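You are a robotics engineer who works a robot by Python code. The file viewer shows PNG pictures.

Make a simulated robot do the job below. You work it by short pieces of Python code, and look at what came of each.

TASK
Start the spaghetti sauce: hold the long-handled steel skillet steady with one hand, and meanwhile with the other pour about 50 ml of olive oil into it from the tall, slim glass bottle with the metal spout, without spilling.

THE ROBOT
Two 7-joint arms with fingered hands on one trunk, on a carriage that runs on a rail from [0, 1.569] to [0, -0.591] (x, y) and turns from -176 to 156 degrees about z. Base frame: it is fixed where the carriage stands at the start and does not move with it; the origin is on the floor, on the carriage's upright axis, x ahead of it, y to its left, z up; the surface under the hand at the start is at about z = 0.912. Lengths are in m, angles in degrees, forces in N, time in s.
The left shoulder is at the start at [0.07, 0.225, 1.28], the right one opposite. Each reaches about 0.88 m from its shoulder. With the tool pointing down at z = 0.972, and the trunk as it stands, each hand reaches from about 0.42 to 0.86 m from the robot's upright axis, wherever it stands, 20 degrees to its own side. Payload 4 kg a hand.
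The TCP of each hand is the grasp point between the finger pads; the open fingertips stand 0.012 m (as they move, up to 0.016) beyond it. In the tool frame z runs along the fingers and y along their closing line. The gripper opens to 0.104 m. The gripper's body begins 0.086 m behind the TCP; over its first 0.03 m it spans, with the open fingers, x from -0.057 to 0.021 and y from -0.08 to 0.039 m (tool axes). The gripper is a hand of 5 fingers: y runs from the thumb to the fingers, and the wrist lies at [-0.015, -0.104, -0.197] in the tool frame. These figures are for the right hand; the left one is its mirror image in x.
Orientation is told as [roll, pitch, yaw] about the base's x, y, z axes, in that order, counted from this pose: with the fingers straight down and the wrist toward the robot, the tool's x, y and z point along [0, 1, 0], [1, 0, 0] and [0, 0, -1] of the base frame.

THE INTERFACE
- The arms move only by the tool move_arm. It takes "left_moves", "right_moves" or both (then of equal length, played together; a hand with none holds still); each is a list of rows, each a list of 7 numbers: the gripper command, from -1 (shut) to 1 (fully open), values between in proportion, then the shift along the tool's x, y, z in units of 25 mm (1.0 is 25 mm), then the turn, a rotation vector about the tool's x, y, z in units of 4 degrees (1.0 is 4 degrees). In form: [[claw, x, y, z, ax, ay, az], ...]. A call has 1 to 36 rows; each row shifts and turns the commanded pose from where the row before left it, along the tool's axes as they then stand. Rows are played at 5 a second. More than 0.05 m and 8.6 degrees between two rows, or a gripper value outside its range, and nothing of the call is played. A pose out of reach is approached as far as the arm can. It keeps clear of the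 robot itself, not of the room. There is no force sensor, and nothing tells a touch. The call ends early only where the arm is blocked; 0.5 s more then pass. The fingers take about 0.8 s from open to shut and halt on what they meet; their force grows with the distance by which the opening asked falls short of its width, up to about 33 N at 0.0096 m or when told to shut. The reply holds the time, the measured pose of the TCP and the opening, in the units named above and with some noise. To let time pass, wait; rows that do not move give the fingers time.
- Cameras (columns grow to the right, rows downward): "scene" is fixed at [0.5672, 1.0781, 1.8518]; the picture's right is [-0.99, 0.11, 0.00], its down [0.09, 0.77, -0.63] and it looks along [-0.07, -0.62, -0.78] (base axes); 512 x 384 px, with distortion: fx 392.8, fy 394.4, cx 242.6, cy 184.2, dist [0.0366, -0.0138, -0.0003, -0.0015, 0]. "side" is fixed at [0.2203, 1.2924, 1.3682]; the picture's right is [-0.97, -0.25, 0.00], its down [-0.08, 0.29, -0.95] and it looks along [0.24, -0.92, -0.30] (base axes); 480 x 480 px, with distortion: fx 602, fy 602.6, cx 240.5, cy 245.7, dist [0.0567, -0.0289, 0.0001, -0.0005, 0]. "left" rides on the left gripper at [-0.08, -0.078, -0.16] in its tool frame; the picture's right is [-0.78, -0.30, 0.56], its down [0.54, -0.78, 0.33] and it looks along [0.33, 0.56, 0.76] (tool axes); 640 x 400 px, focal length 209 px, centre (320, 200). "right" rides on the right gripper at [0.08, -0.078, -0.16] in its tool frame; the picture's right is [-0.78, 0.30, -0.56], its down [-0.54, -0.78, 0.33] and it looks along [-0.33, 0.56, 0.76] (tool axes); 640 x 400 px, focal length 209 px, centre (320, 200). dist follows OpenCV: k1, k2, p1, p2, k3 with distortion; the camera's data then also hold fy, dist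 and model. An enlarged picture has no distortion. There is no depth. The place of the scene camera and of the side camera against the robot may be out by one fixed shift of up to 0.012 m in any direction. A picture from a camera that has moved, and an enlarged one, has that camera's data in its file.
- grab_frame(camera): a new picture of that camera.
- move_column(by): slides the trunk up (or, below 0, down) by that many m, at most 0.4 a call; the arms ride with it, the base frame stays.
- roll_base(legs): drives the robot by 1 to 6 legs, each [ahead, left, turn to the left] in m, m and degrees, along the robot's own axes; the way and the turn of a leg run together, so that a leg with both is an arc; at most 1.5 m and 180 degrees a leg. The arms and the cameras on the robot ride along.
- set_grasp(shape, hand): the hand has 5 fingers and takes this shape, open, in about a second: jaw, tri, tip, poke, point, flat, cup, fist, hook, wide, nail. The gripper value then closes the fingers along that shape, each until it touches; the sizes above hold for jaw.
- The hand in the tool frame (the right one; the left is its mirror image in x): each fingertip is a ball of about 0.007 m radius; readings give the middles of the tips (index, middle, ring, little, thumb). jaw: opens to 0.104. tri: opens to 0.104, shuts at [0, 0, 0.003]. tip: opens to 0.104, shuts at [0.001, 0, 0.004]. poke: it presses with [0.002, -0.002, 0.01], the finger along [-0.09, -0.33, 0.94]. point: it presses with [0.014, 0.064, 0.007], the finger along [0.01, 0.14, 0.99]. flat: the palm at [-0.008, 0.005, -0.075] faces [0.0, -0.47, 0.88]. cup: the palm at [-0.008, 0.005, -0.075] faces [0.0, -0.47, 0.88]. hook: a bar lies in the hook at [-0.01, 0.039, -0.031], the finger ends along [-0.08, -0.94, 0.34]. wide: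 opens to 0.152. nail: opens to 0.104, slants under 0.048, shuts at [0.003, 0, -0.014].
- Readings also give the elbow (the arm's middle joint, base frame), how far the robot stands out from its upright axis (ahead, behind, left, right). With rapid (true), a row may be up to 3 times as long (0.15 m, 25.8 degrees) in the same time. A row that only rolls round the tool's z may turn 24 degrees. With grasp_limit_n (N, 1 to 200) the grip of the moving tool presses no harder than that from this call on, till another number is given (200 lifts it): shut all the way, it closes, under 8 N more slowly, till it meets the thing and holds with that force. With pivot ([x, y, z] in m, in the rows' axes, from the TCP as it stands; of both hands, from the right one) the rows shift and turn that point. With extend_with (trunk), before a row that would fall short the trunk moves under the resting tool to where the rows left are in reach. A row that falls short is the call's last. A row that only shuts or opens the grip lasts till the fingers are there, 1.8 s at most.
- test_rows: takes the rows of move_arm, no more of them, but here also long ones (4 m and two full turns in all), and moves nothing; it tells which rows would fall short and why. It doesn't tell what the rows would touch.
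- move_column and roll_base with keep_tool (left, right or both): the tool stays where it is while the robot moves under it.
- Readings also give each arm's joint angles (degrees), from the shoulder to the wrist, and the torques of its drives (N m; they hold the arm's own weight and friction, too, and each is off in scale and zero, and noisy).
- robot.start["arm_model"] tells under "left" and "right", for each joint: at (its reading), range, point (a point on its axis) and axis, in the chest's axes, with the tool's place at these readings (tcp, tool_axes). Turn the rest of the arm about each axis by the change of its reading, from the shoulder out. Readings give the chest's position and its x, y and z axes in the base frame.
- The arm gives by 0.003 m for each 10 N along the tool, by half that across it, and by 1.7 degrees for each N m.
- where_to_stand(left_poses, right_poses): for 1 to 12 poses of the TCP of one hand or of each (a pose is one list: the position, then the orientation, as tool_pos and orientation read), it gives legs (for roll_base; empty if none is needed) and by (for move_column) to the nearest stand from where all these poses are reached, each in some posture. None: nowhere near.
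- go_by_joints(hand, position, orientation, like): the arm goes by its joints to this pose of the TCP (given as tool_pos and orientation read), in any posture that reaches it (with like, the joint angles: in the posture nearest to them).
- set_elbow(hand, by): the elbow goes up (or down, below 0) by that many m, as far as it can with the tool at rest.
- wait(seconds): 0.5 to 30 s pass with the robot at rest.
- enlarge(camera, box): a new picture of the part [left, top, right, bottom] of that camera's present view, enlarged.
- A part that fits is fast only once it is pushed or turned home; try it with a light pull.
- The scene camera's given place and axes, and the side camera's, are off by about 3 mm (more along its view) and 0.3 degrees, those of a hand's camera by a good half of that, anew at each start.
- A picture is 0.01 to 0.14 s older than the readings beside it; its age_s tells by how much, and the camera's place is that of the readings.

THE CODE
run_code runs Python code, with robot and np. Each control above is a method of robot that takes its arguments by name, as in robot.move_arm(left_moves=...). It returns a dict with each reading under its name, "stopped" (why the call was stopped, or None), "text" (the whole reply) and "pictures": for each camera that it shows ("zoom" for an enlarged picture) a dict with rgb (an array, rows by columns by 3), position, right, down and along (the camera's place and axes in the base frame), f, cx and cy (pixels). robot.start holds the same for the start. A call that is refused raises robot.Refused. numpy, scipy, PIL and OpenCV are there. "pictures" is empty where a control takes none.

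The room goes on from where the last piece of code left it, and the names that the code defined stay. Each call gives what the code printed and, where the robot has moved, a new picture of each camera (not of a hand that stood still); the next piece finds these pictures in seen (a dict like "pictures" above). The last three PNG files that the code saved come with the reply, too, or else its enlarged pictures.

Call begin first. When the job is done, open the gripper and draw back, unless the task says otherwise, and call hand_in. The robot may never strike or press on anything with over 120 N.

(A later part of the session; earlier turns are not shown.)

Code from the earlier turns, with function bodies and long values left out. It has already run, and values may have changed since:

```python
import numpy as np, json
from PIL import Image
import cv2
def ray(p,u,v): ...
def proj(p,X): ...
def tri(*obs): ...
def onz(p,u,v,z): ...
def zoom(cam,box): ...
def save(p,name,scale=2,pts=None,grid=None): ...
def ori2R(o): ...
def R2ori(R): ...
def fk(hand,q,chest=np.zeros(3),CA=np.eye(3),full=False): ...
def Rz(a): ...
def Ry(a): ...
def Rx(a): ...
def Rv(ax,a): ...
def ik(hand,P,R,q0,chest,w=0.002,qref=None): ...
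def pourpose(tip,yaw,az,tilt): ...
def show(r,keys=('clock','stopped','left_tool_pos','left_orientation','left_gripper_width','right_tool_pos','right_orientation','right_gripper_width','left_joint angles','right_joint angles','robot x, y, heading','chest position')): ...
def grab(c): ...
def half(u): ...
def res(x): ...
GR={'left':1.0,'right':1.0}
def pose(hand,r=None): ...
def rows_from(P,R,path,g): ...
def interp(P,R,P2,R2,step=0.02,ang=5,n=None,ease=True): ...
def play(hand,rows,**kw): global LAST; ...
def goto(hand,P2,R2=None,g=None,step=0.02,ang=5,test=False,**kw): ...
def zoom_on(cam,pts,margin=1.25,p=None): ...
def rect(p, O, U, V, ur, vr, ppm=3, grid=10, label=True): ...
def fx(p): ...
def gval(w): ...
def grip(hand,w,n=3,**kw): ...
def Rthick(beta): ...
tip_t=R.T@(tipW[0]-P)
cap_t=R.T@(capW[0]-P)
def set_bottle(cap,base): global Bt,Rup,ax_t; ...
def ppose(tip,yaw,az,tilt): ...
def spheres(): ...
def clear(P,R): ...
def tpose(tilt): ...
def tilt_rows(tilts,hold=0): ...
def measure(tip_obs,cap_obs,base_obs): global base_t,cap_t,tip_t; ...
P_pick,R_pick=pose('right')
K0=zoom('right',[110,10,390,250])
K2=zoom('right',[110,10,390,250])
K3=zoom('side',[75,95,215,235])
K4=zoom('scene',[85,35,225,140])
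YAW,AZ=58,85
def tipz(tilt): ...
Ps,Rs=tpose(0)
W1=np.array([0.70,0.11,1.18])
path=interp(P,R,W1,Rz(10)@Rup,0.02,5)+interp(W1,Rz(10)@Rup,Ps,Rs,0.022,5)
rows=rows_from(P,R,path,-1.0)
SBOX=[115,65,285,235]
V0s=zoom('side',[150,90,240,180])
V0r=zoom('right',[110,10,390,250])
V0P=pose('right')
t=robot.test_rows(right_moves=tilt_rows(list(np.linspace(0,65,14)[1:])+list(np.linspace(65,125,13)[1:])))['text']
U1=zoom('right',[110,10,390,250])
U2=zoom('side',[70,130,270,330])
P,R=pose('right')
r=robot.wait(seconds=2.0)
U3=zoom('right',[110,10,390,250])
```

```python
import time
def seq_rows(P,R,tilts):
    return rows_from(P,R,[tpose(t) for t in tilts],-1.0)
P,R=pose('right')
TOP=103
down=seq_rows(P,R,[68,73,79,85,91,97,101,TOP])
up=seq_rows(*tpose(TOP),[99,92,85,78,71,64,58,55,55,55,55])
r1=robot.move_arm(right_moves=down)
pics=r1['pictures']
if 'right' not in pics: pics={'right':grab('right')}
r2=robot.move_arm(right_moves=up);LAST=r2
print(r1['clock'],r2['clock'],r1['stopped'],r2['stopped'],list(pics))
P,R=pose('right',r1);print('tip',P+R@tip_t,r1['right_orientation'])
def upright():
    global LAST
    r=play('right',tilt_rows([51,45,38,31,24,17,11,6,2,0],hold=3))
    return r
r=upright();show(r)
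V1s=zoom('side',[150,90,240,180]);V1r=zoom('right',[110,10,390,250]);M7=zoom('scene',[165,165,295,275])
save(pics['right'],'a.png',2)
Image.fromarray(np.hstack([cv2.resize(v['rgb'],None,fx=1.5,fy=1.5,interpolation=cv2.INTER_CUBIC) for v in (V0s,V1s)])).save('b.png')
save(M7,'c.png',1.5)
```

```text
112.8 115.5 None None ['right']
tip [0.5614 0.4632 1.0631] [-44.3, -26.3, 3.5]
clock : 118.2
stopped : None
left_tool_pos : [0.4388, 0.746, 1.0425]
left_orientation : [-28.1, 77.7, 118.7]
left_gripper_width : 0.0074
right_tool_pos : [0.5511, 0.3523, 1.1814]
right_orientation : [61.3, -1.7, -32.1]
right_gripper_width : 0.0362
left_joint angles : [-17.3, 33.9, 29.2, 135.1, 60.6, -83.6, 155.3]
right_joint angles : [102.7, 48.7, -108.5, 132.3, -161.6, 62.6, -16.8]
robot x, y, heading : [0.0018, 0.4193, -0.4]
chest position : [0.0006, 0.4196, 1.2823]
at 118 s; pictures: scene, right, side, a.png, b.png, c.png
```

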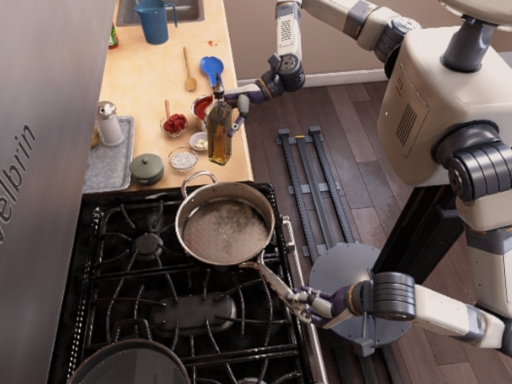

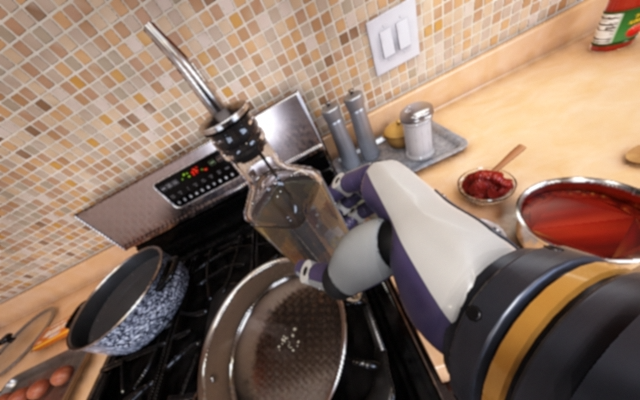

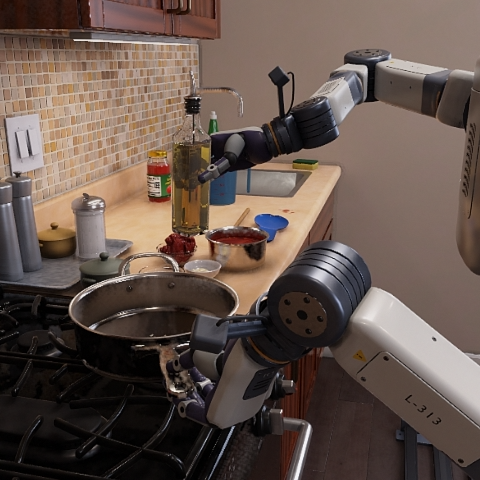

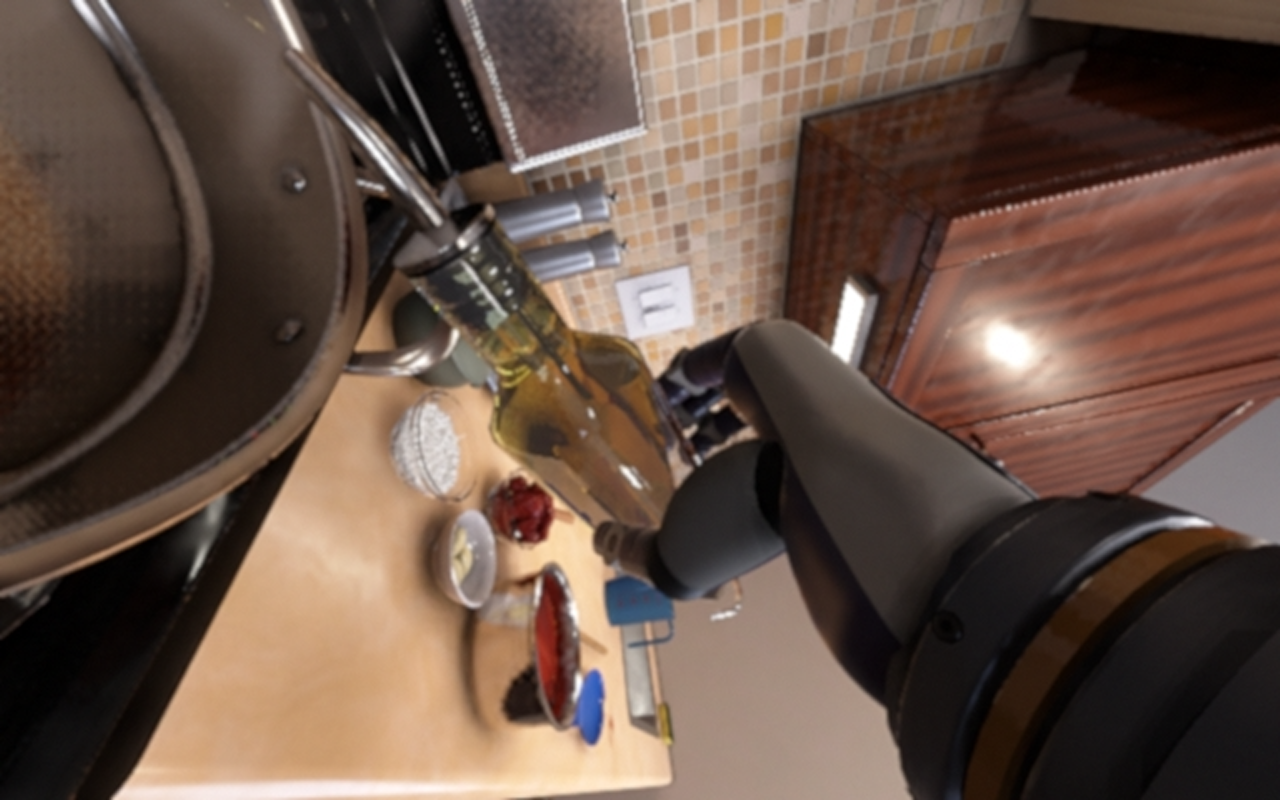

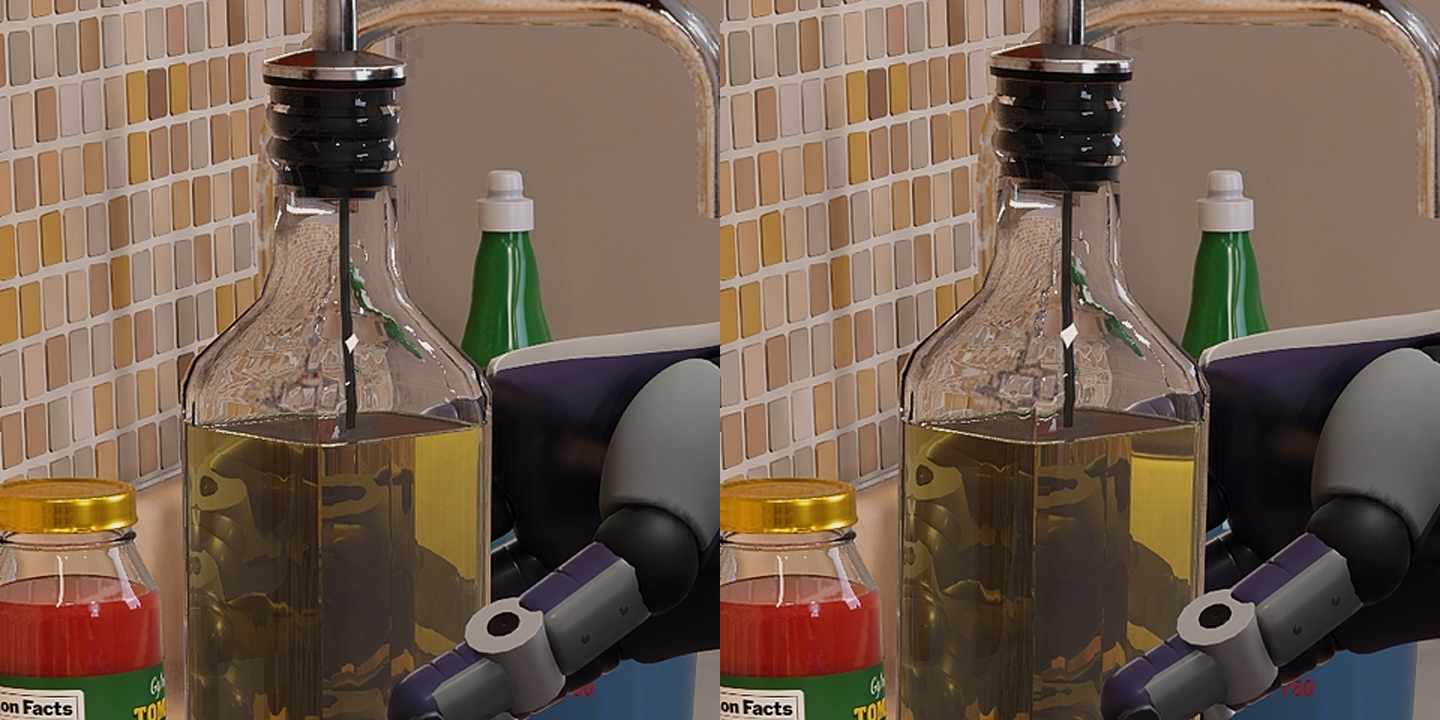

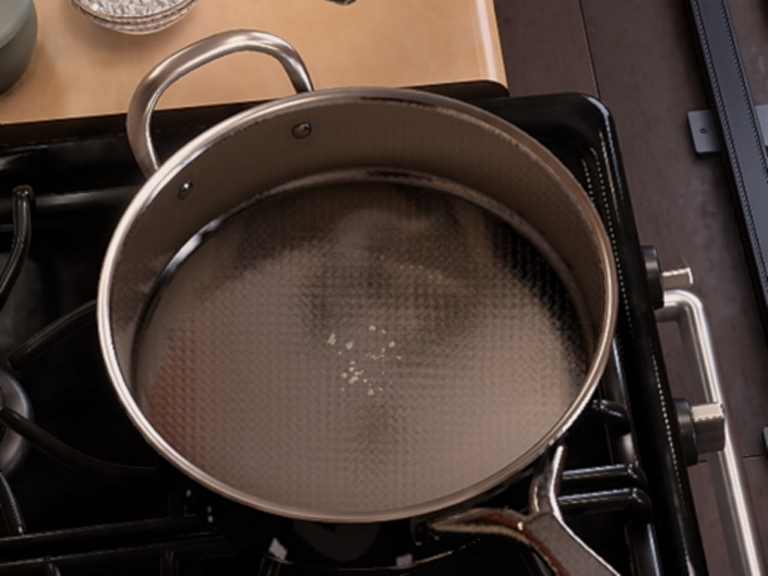

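```python
LOG=[]
def pour(TOP,hold_rows,look=True):
    global LAST
    P,R=pose('right')
    tl=[2,6,12,19,26,33,40,47,54,61,68,75,82,89,96,103]+[t for t in (109,114) if t<TOP-1]+[TOP]
    down=seq_rows(P,R,tl)
    z=[[-1.0,0,0,0,0,0,0]]
    up=seq_rows(*tpose(TOP),[t for t in (114,108) if t<TOP-1]+[101,94,87,80,73,66,60,56,55,55,55,55])
    pics={}
    if look:
        r1=robot.move_arm(right_moves=down)
        if r1['stopped']: print('STOP',r1['stopped'])
        pics['right']=r1['pictures']['right']
        pics['side']=zoom('side',[80,200,260,380]);pics['scene']=zoom('scene',[165,165,295,275])
        rz=robot.move_arm(right_moves=z*hold_rows+up);LAST=rz
        pics['left_w']=r1['left_gripper_width']
        LOG.append((TOP,r1['clock'],rz['clock'],hold_rows,len(up)))
        P,R=pose('right',r1);print('tip',P+R@tip_t,LOG[-1],rz['stopped'])
    r=upright()
    return pics
pics=pour(118,10)
show(LAST)
V2s=zoom('side',[150,90,240,180]);V2r=zoom('right',[110,10,390,250]);M8=zoom('scene',[165,165,295,275])
Image.fromarray(np.hstack([cv2.resize(pics['side']['rgb'],(720,720),interpolation=cv2.INTER_CUBIC),cv2.resize(pics['scene']['rgb'],(960,720),interpolation=cv2.INTER_CUBIC)])).save('a.png')
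Image.fromarray(np.hstack([cv2.resize(v['rgb'],None,fx=1.5,fy=1.5,interpolation=cv2.INTER_CUBIC) for v in (V0s,V2s)])).save('b.png')
Image.fromarray(np.hstack([cv2.resize(M8['rgb'],(533,400)),pics['right']['rgb']])).save('c.png')
```

```text
Traceback (most recent call last):
  File "code45", line 22, in <module>
    pics=pour(118,10)
  File "code45", line 14, in pour
    pics['right']=r1['pictures']['right']
                  ~~~~~~~~~~~~~~^^^^^^^^^
KeyError: 'right'
at 123 s; pictures: scene, right, side
```

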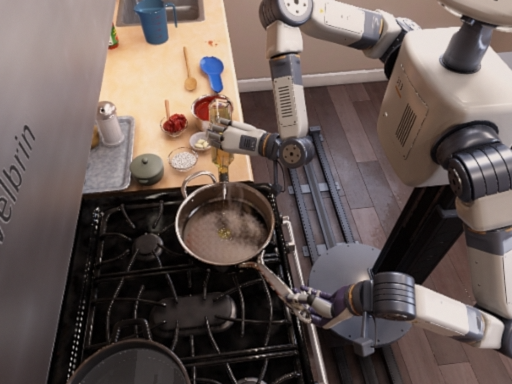

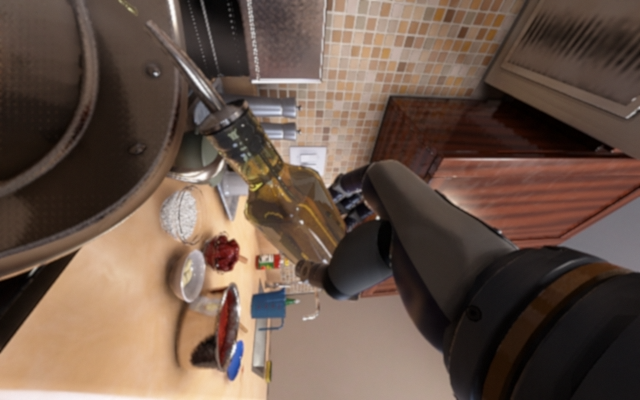

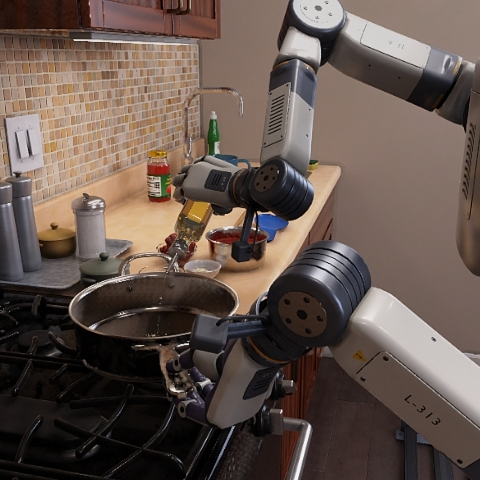

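```python
up=seq_rows(*tpose(118),[114,108,101,94,87,80,73,66,60,56,55,55,55,55])
rz=robot.move_arm(right_moves=up);LAST=rz
print(rz['clock'],rz['stopped'])
r=upright()
show(LAST)
V2s=zoom('side',[150,90,240,180]);V2r=zoom('right',[110,10,390,250]);M8=zoom('scene',[165,165,295,275])
Image.fromarray(np.hstack([cv2.resize(v['rgb'],None,fx=1.5,fy=1.5,interpolation=cv2.INTER_CUBIC) for v in (V0s,V2s)])).save('b.png')
save(M8,'c.png',1.5)
```

```text
129.0 None
clock : 131.7
stopped : None
left_tool_pos : [0.4387, 0.746, 1.0424]
left_orientation : [-28.1, 77.7, 118.7]
left_gripper_width : 0.0074
right_tool_pos : [0.5539, 0.3559, 1.1805]
right_orientation : [61.1, -1.9, -31.8]
right_gripper_width : 0.0367
left_joint angles : [-16.9, 34.3, 29.5, 135.4, 61.0, -84.1, 155.9]
right_joint angles : [98.6, 49.2, -103.3, 132.2, -160.8, 63.8, -20.6]
robot x, y, heading : [0.0018, 0.4193, -0.4]
chest position : [0.0002, 0.4202, 1.2776]
at 132 s; pictures: scene, right, side, b.png, c.png
```

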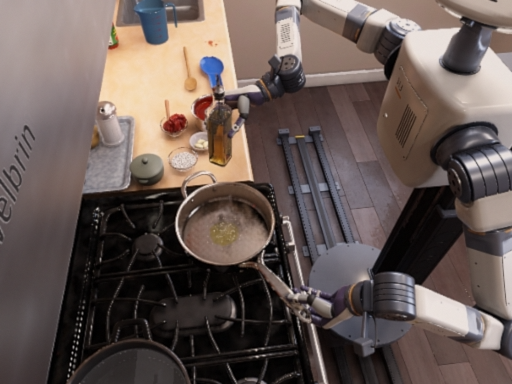

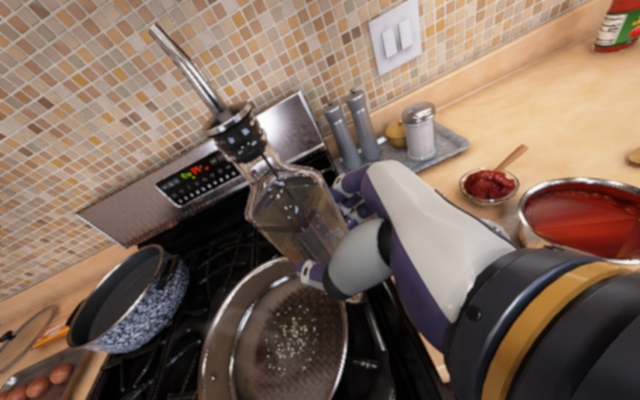

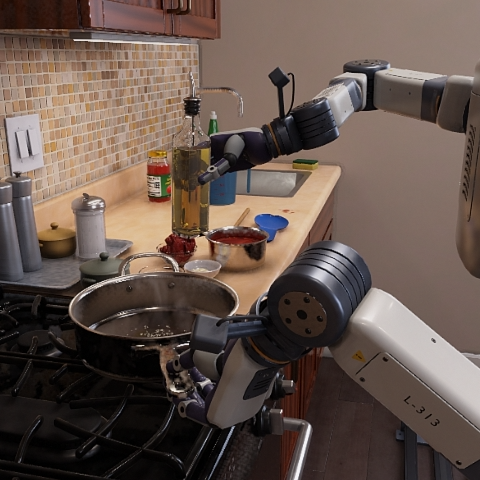

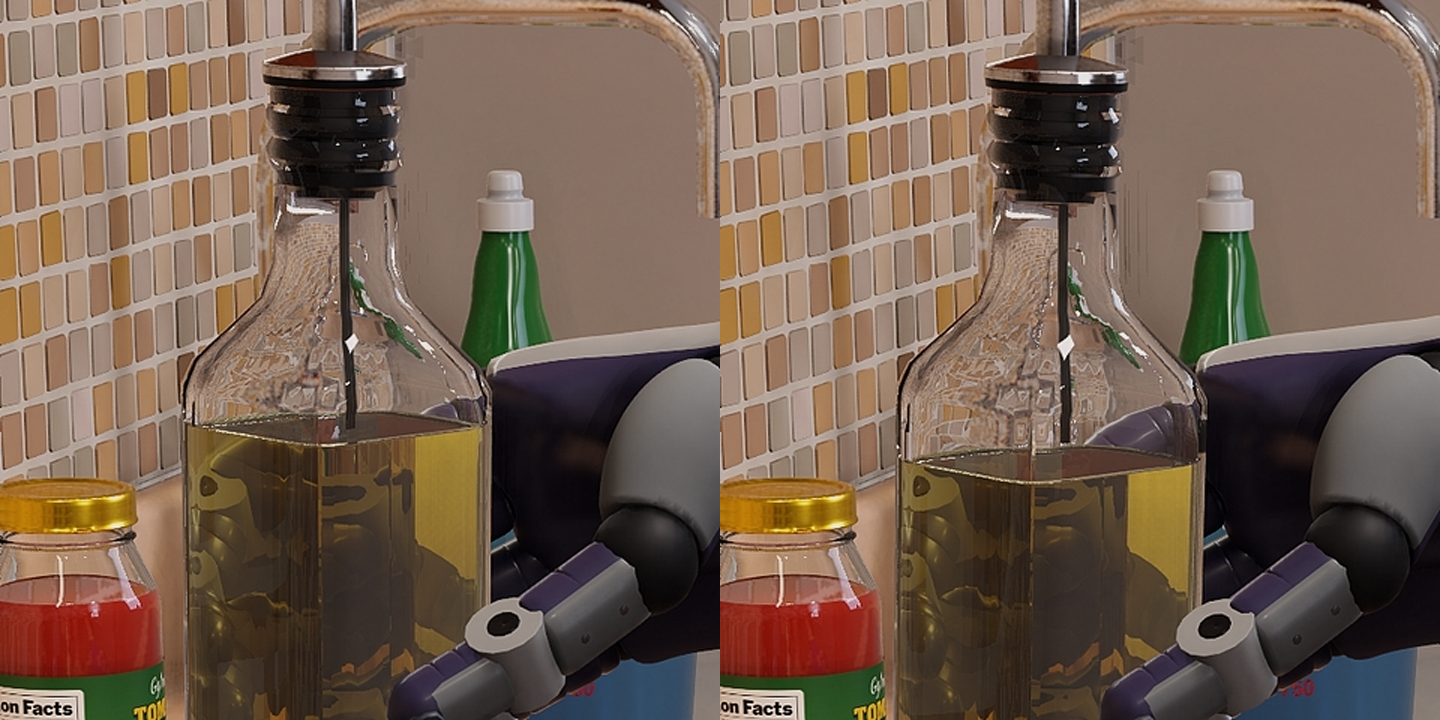

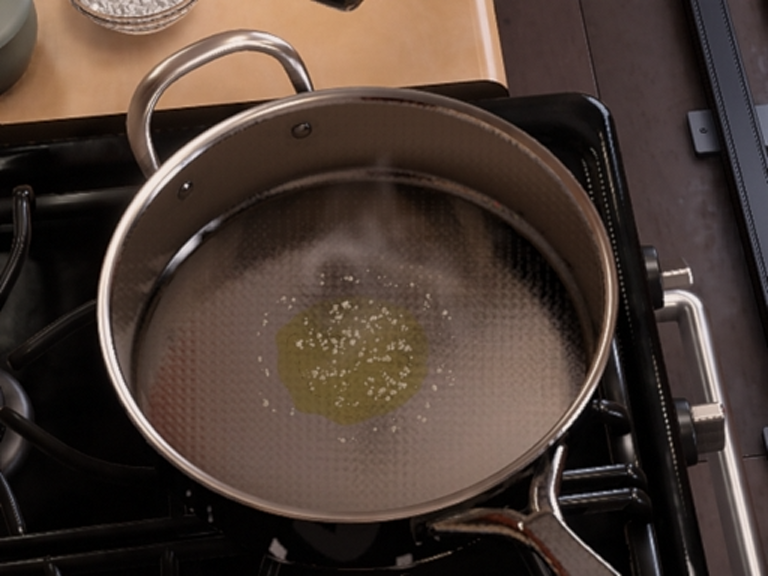

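```python
def pour(TOP,secs):
    global LAST
    P,R=pose('right')
    tl=[2,6,12,19,26,33,40,47,54,61,68,75,82,89,96,103]+[t for t in (109,114) if t<TOP-1]+[TOP]
    down=seq_rows(P,R,tl)
    up=seq_rows(*tpose(TOP),[t for t in (114,108) if t<TOP-1]+[101,94,87,80,73,66,60,56,55,55,55,55])
    pics={}
    r1=robot.move_arm(right_moves=down)
    try:
        if r1['stopped']: print('STOP',r1['stopped'])
        else:
            if secs>3:
                rw=robot.wait(seconds=secs-2.0)
                pics['side']=zoom('side',[80,200,260,380]);pics['scene']=zoom('scene',[165,165,295,275])
                rw=robot.wait(seconds=0.5)
                left=secs-(rw['clock']-r1['clock'])
                if left>=0.5: rw=robot.wait(seconds=left)
            elif secs>=0.5: rw=robot.wait(seconds=secs)
    finally:
        rz=robot.move_arm(right_moves=up);LAST=rz
    LOG.append((TOP,r1['clock'],rz['clock'],round(rz['clock']-r1['clock']-3.1,1)))
    P,R=pose('right',r1);print('tip',P+R@tip_t,'held s',LOG[-1],rz['stopped'])
    upright()
    return pics
pics=pour(118,12)
show(LAST)
V3s=zoom('side',[150,90,240,180]);V3r=zoom('right',[110,10,390,250]);M9=zoom('scene',[165,165,295,275]);V3P=pose('right')
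Image.fromarray(np.hstack([cv2.resize(pics['side']['rgb'],(720,720),interpolation=cv2.INTER_CUBIC),cv2.resize(pics['scene']['rgb'],(960,720),interpolation=cv2.INTER_CUBIC)])).save('a.png')
Image.fromarray(np.hstack([cv2.resize(v['rgb'],None,fx=1.5,fy=1.5,interpolation=cv2.INTER_CUBIC) for v in (V0s,V3s)])).save('b.png')
Image.fromarray(np.hstack([cv2.resize(M9['rgb'],(533,400)),V3r['rgb']])).save('c.png')
```

```text
tip [0.5594 0.4634 1.0422] held s (118, 136.1, 151.5, 12.3) None
clock : 154.2
stopped : None
left_tool_pos : [0.4386, 0.7461, 1.0425]
left_orientation : [-27.8, 77.8, 118.8]
left_gripper_width : 0.0073
right_tool_pos : [0.5525, 0.3538, 1.1796]
right_orientation : [61.1, -1.8, -31.8]
right_gripper_width : 0.0364
left_joint angles : [-17.0, 33.8, 29.4, 135.2, 60.7, -84.0, 155.3]
right_joint angles : [96.8, 49.7, -102.2, 132.3, -161.4, 63.7, -21.3]
robot x, y, heading : [0.0018, 0.4193, -0.4]
chest position : [0.0003, 0.4199, 1.2808]
at 154 s; pictures: scene, side, a.png, b.png, c.png
```

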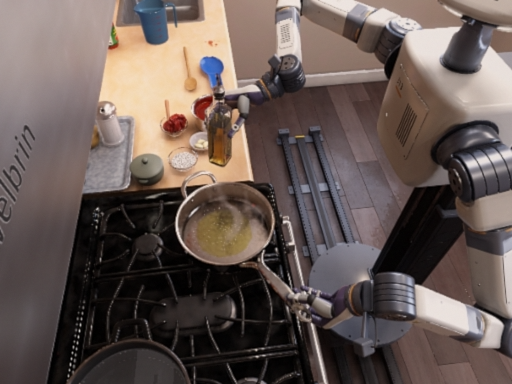

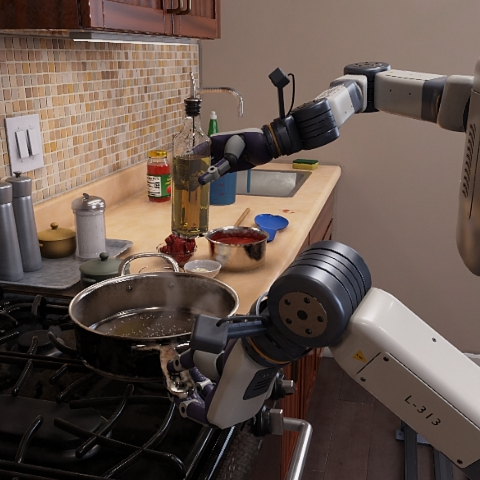

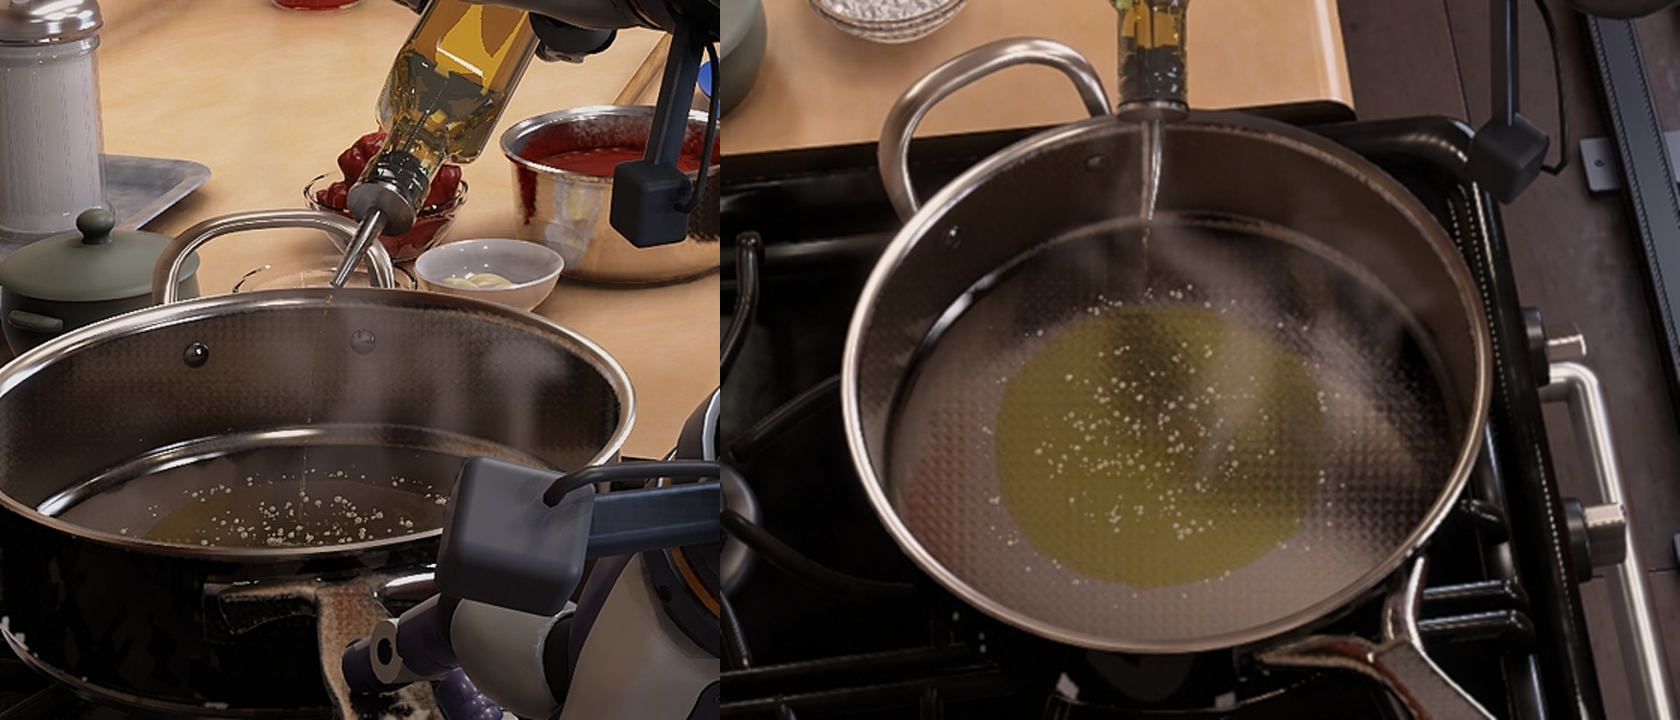

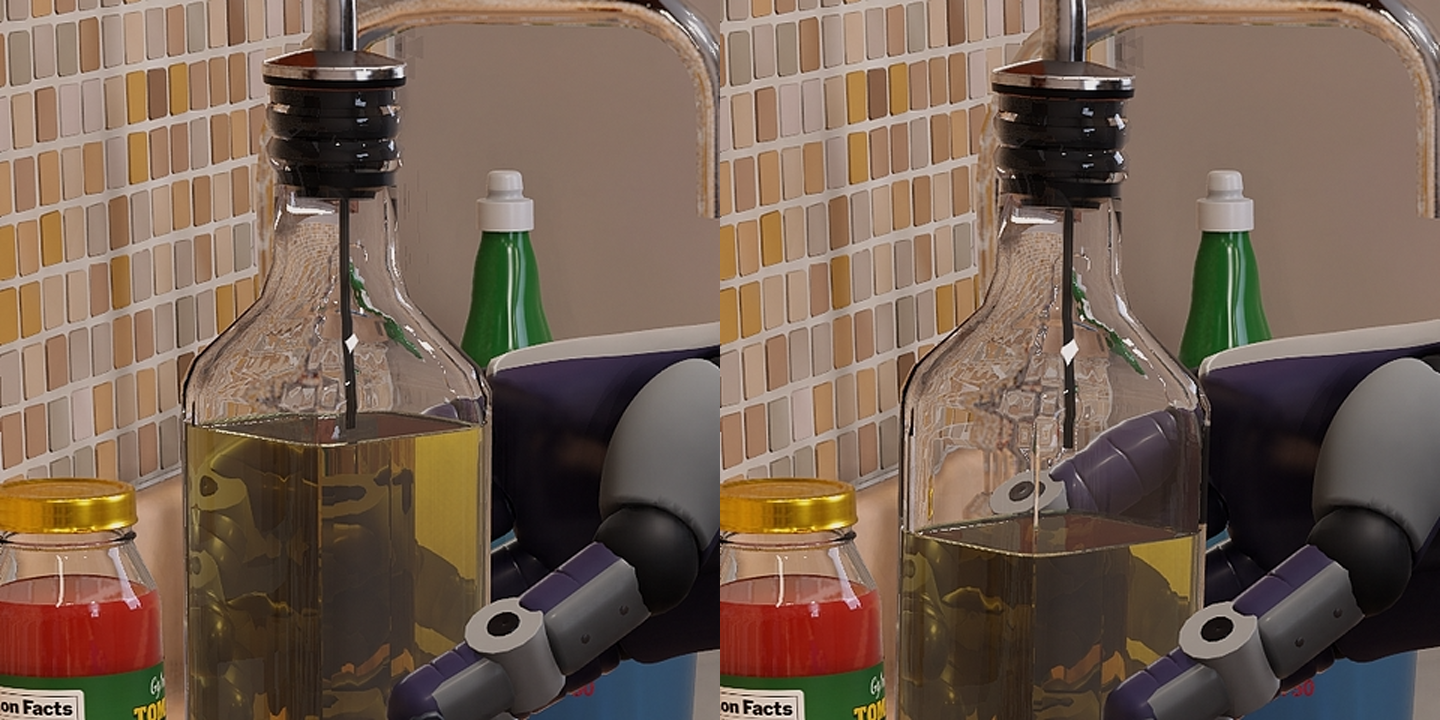

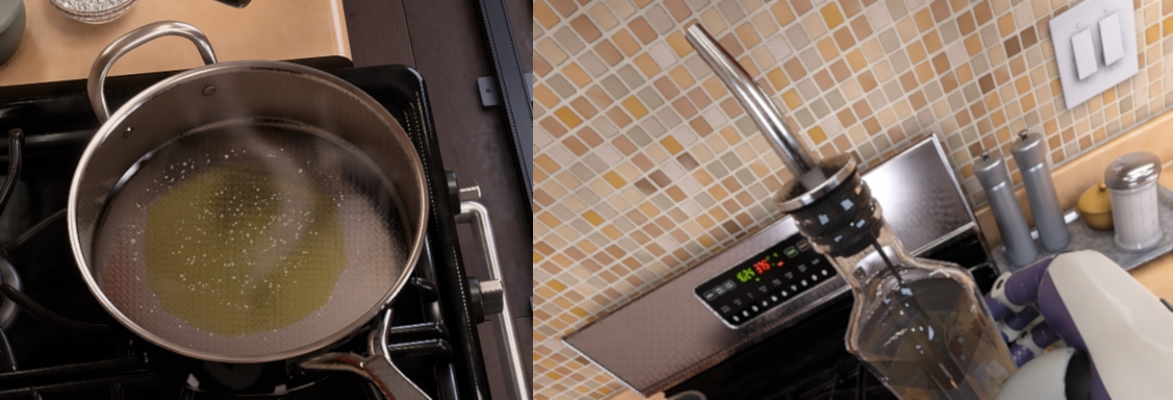

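```python
def level_view(V,Pp):
    P,R=Pp
    c=P+R@cap_t
    v=fx(V);n=(c-v['position'])*[1,1,0];n/=np.linalg.norm(n)
    U=np.array([n[1],-n[0],0])
    return rect(v,c,U,[0,0,1],(-38,38),(-115,8),7,grid=5,label=False),c,U
ims=[]
for V in (V0s,V3s):
    im,c,U=level_view(V,V0P if V is V0s else V3P);ims.append(im)
Image.fromarray(np.hstack(ims)).save('a.png')
def hz(V,Pp,u,v,off=0):
    P,R=Pp;c=P+R@cap_t;p=fx(V);n=(c-p['position'])*[1,1,0];n/=np.linalg.norm(n)
    o,d=ray(p,u,v);t=((c-n*off-o)@n)/(d@n);return o+d*t
for V,Pp,cap,l,rr_,near in ((V0s,V0P,(334,73),(187,427),(483,425),(335,444)),(V3s,V3P,(343,84),(184,533),(482,535),(322,556))):
    f=lambda q,off:hz(V,Pp,q[0]/1.5,q[1]/1.5,off)
    zc=f(cap,0.0145)[2]
    print('below cap: sides',(zc-(f(l,0)[2]+f(rr_,0)[2])/2)*1000,'near',(zc-f(near,0.028)[2])*1000)
print('diag',np.linalg.norm(hz(V0s,V0P,183/1.5,440/1.5)-hz(V0s,V0P,492/1.5,440/1.5)))
```

```text
below cap: sides 70.5557464685953 near 70.108419397928
below cap: sides 90.19603259989472 near 89.93040242008333
diag 0.0623338248774871
at 154 s; pictures: a.png
```

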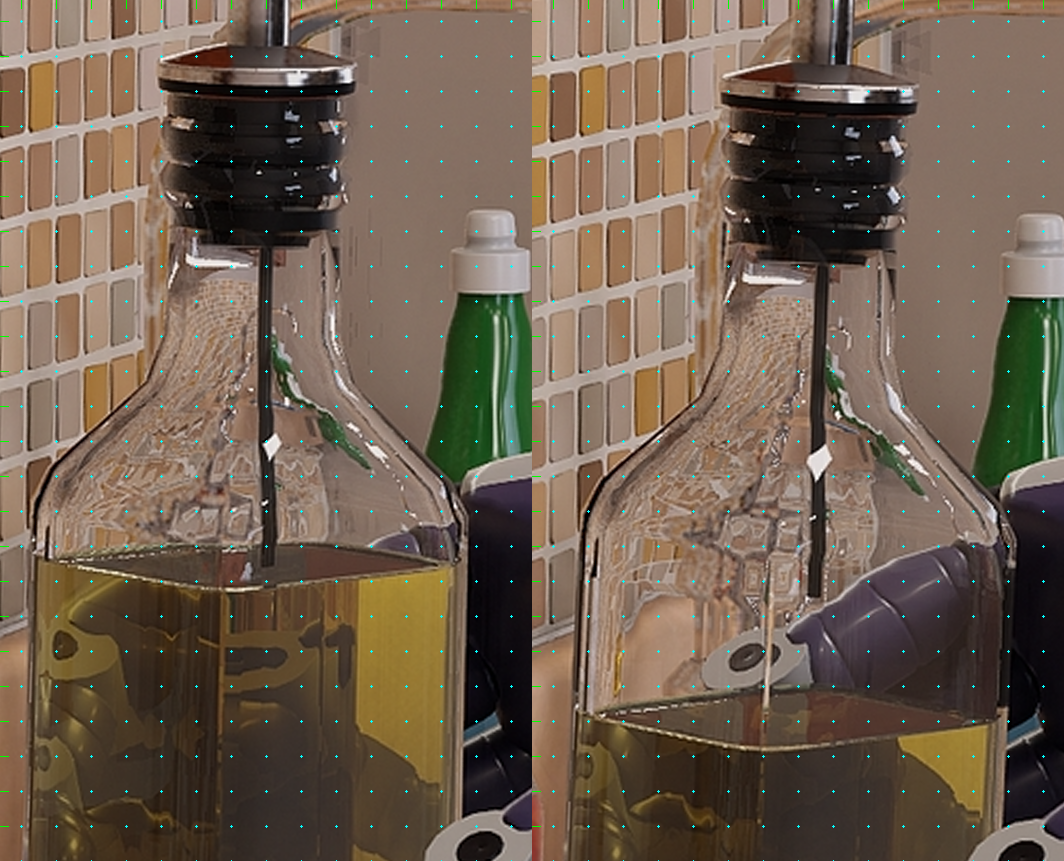

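```python
pics=pour(118,8.0)
show(LAST)
V4s=zoom('side',[150,90,240,180]);V4r=zoom('right',[110,10,390,250]);M10=zoom('scene',[165,165,295,275]);V4P=pose('right')
Image.fromarray(np.hstack([cv2.resize(pics['side']['rgb'],(720,720),interpolation=cv2.INTER_CUBIC),cv2.resize(pics['scene']['rgb'],(960,720),interpolation=cv2.INTER_CUBIC)])).save('a.png')
Image.fromarray(np.hstack([cv2.resize(v['rgb'],None,fx=1.5,fy=1.5,interpolation=cv2.INTER_CUBIC) for v in (V0s,V4s)])).save('b.png')
Image.fromarray(np.hstack([cv2.resize(M10['rgb'],(533,400)),V4r['rgb']])).save('c.png')
```

```text
tip [0.5607 0.463  1.0422] held s (118, 158.5, 169.7, 8.1) None
clock : 172.4
stopped : None
left_tool_pos : [0.4388, 0.7461, 1.0424]
left_orientation : [-28.1, 77.6, 118.6]
left_gripper_width : 0.0074
right_tool_pos : [0.5504, 0.353, 1.1801]
right_orientation : [61.3, -2.3, -32.0]
right_gripper_width : 0.0361
left_joint angles : [-17.0, 33.8, 29.3, 135.2, 60.6, -84.0, 155.3]
right_joint angles : [94.2, 50.0, -99.4, 132.7, -161.9, 64.9, -23.0]
robot x, y, heading : [0.0018, 0.4193, -0.4]
chest position : [0.0004, 0.4199, 1.2805]
at 172 s; pictures: scene, side, a.png, b.png, c.png
```

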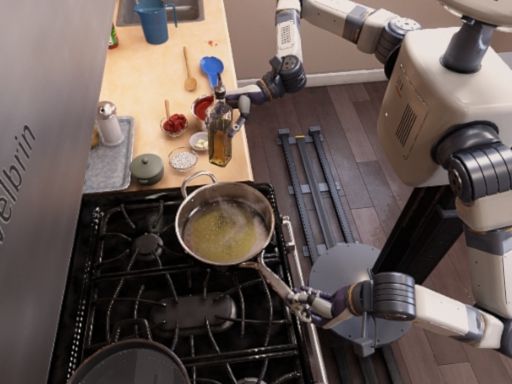

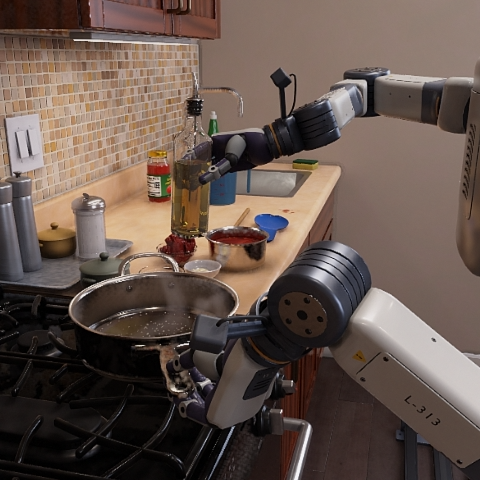

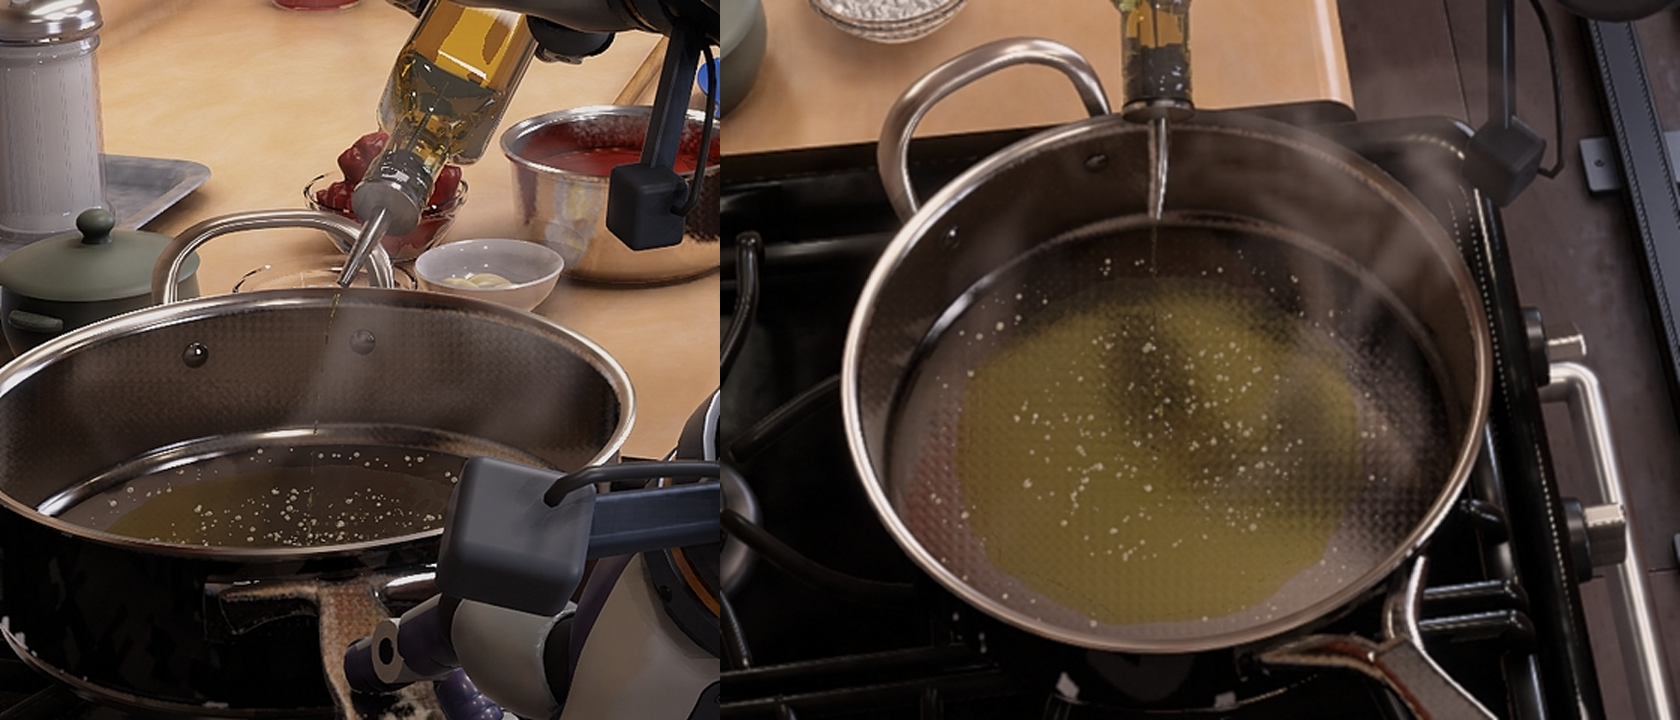

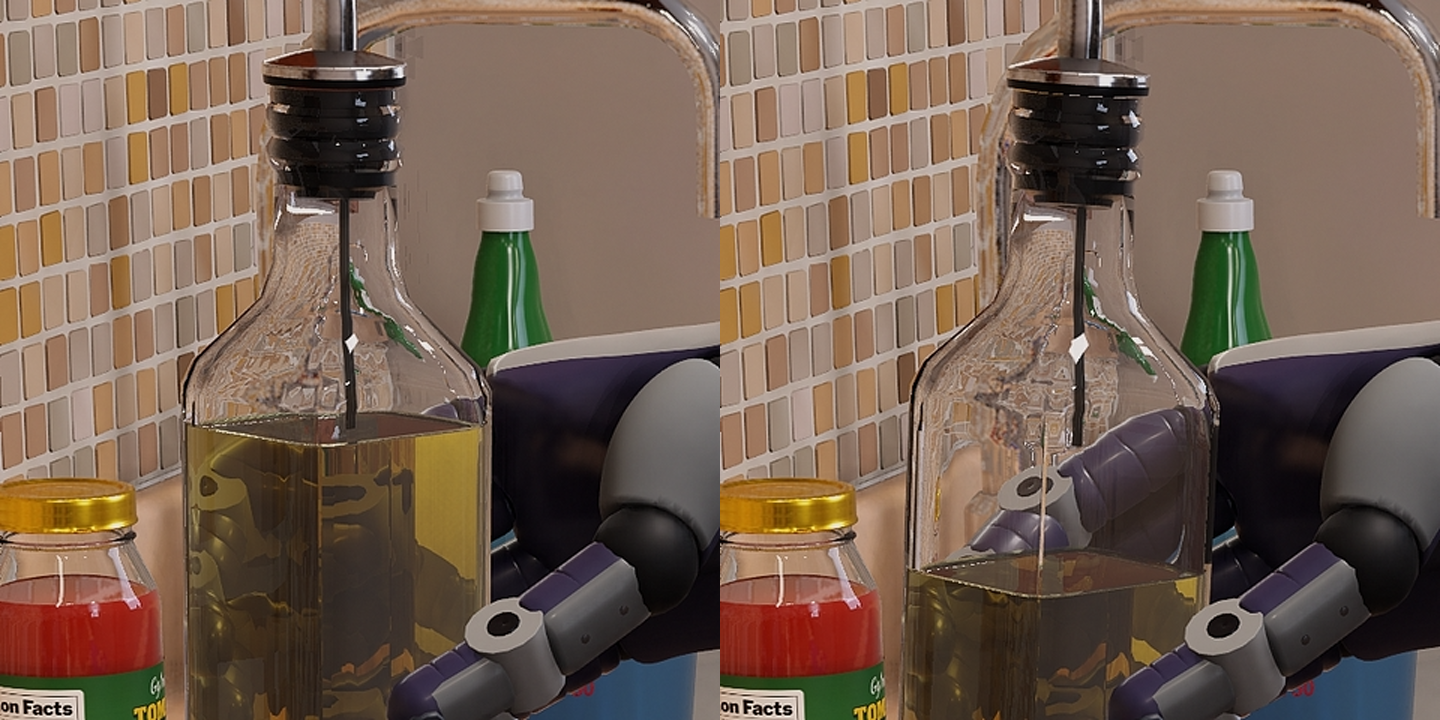

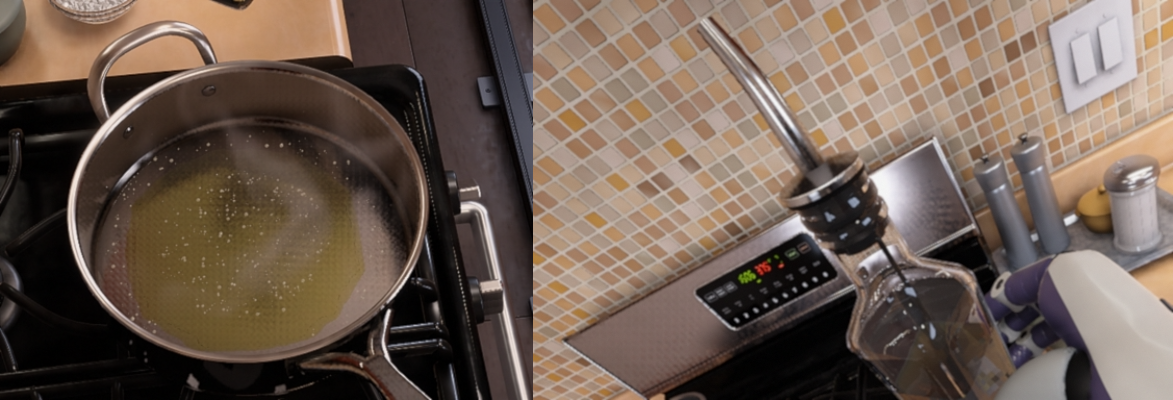

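```python
for V,Pp,cap,l,rr_,near in ((V0s,V0P,(334,73),(187,427),(483,425),(335,444)),(V4s,V4P,(358,82),(189,571),(487,574),(325,597))):
    f=lambda q,off:hz(V,Pp,q[0]/1.5,q[1]/1.5,off)
    zc=f(cap,0.0145)[2]
    print('below cap: sides',(zc-(f(l,0)[2]+f(rr_,0)[2])/2)*1000,'near',(zc-f(near,0.028)[2])*1000)
P,R=pose('right')
Wb=np.array([0.70,0.11,1.18]);Rb=Ry(1.5)@Rup
path=interp(P,R,Wb,Rz(10)@Rb,0.022,5)+interp(Wb,Rz(10)@Rb,np.array([0.78,0.09,1.085]),Rb,0.02,5)
rows=rows_from(P,R,path,-1.0)
print(len(rows),min(clear(*p) for p in path))
t=robot.test_rows(right_moves=rows)['text'];print(t)
assert t.startswith('every row')
r=play('right',rows);show(r)
K2=zoom('right',[110,10,390,250])
K3=zoom('side',[75,105,215,245])
K4=zoom('scene',[85,40,225,145])
save(K2,'a.png',1.5);save(K3,'b.png',2);save(K4,'c.png',2)
```

```text
below cap: sides 70.5557464685953 near 70.108419397928
below cap: sides 98.3862119436143 near 98.40765482710844
25 0.012543320915450962
every row is in reach
right fingertips at the last pose, as now bent (base frame): [[0.787, 0.062, 1.088], [0.779, 0.06, 1.073], [0.766, 0.061, 1.06], [0.749, 0.064, 1.054], [0.783, 0.119, 1.081]]
clock : 178.0
stopped : None
left_tool_pos : [0.4388, 0.7461, 1.0421]
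left_orientation : [-28.8, 77.7, 118.1]
left_gripper_width : 0.007
right_tool_pos : [0.7812, 0.0928, 1.0818]
right_orientation : [59.6, -1.7, -89.8]
right_gripper_width : 0.0361
left_joint angles : [-17.3, 33.8, 29.3, 135.2, 60.6, -83.6, 155.2]
right_joint angles : [88.0, 34.6, -107.0, 75.7, -157.4, 76.0, -6.8]
robot x, y, heading : [0.0018, 0.4193, -0.4]
chest position : [0.0003, 0.4196, 1.2812]
at 178 s; pictures: scene, right, side, a.png, b.png, c.png
```

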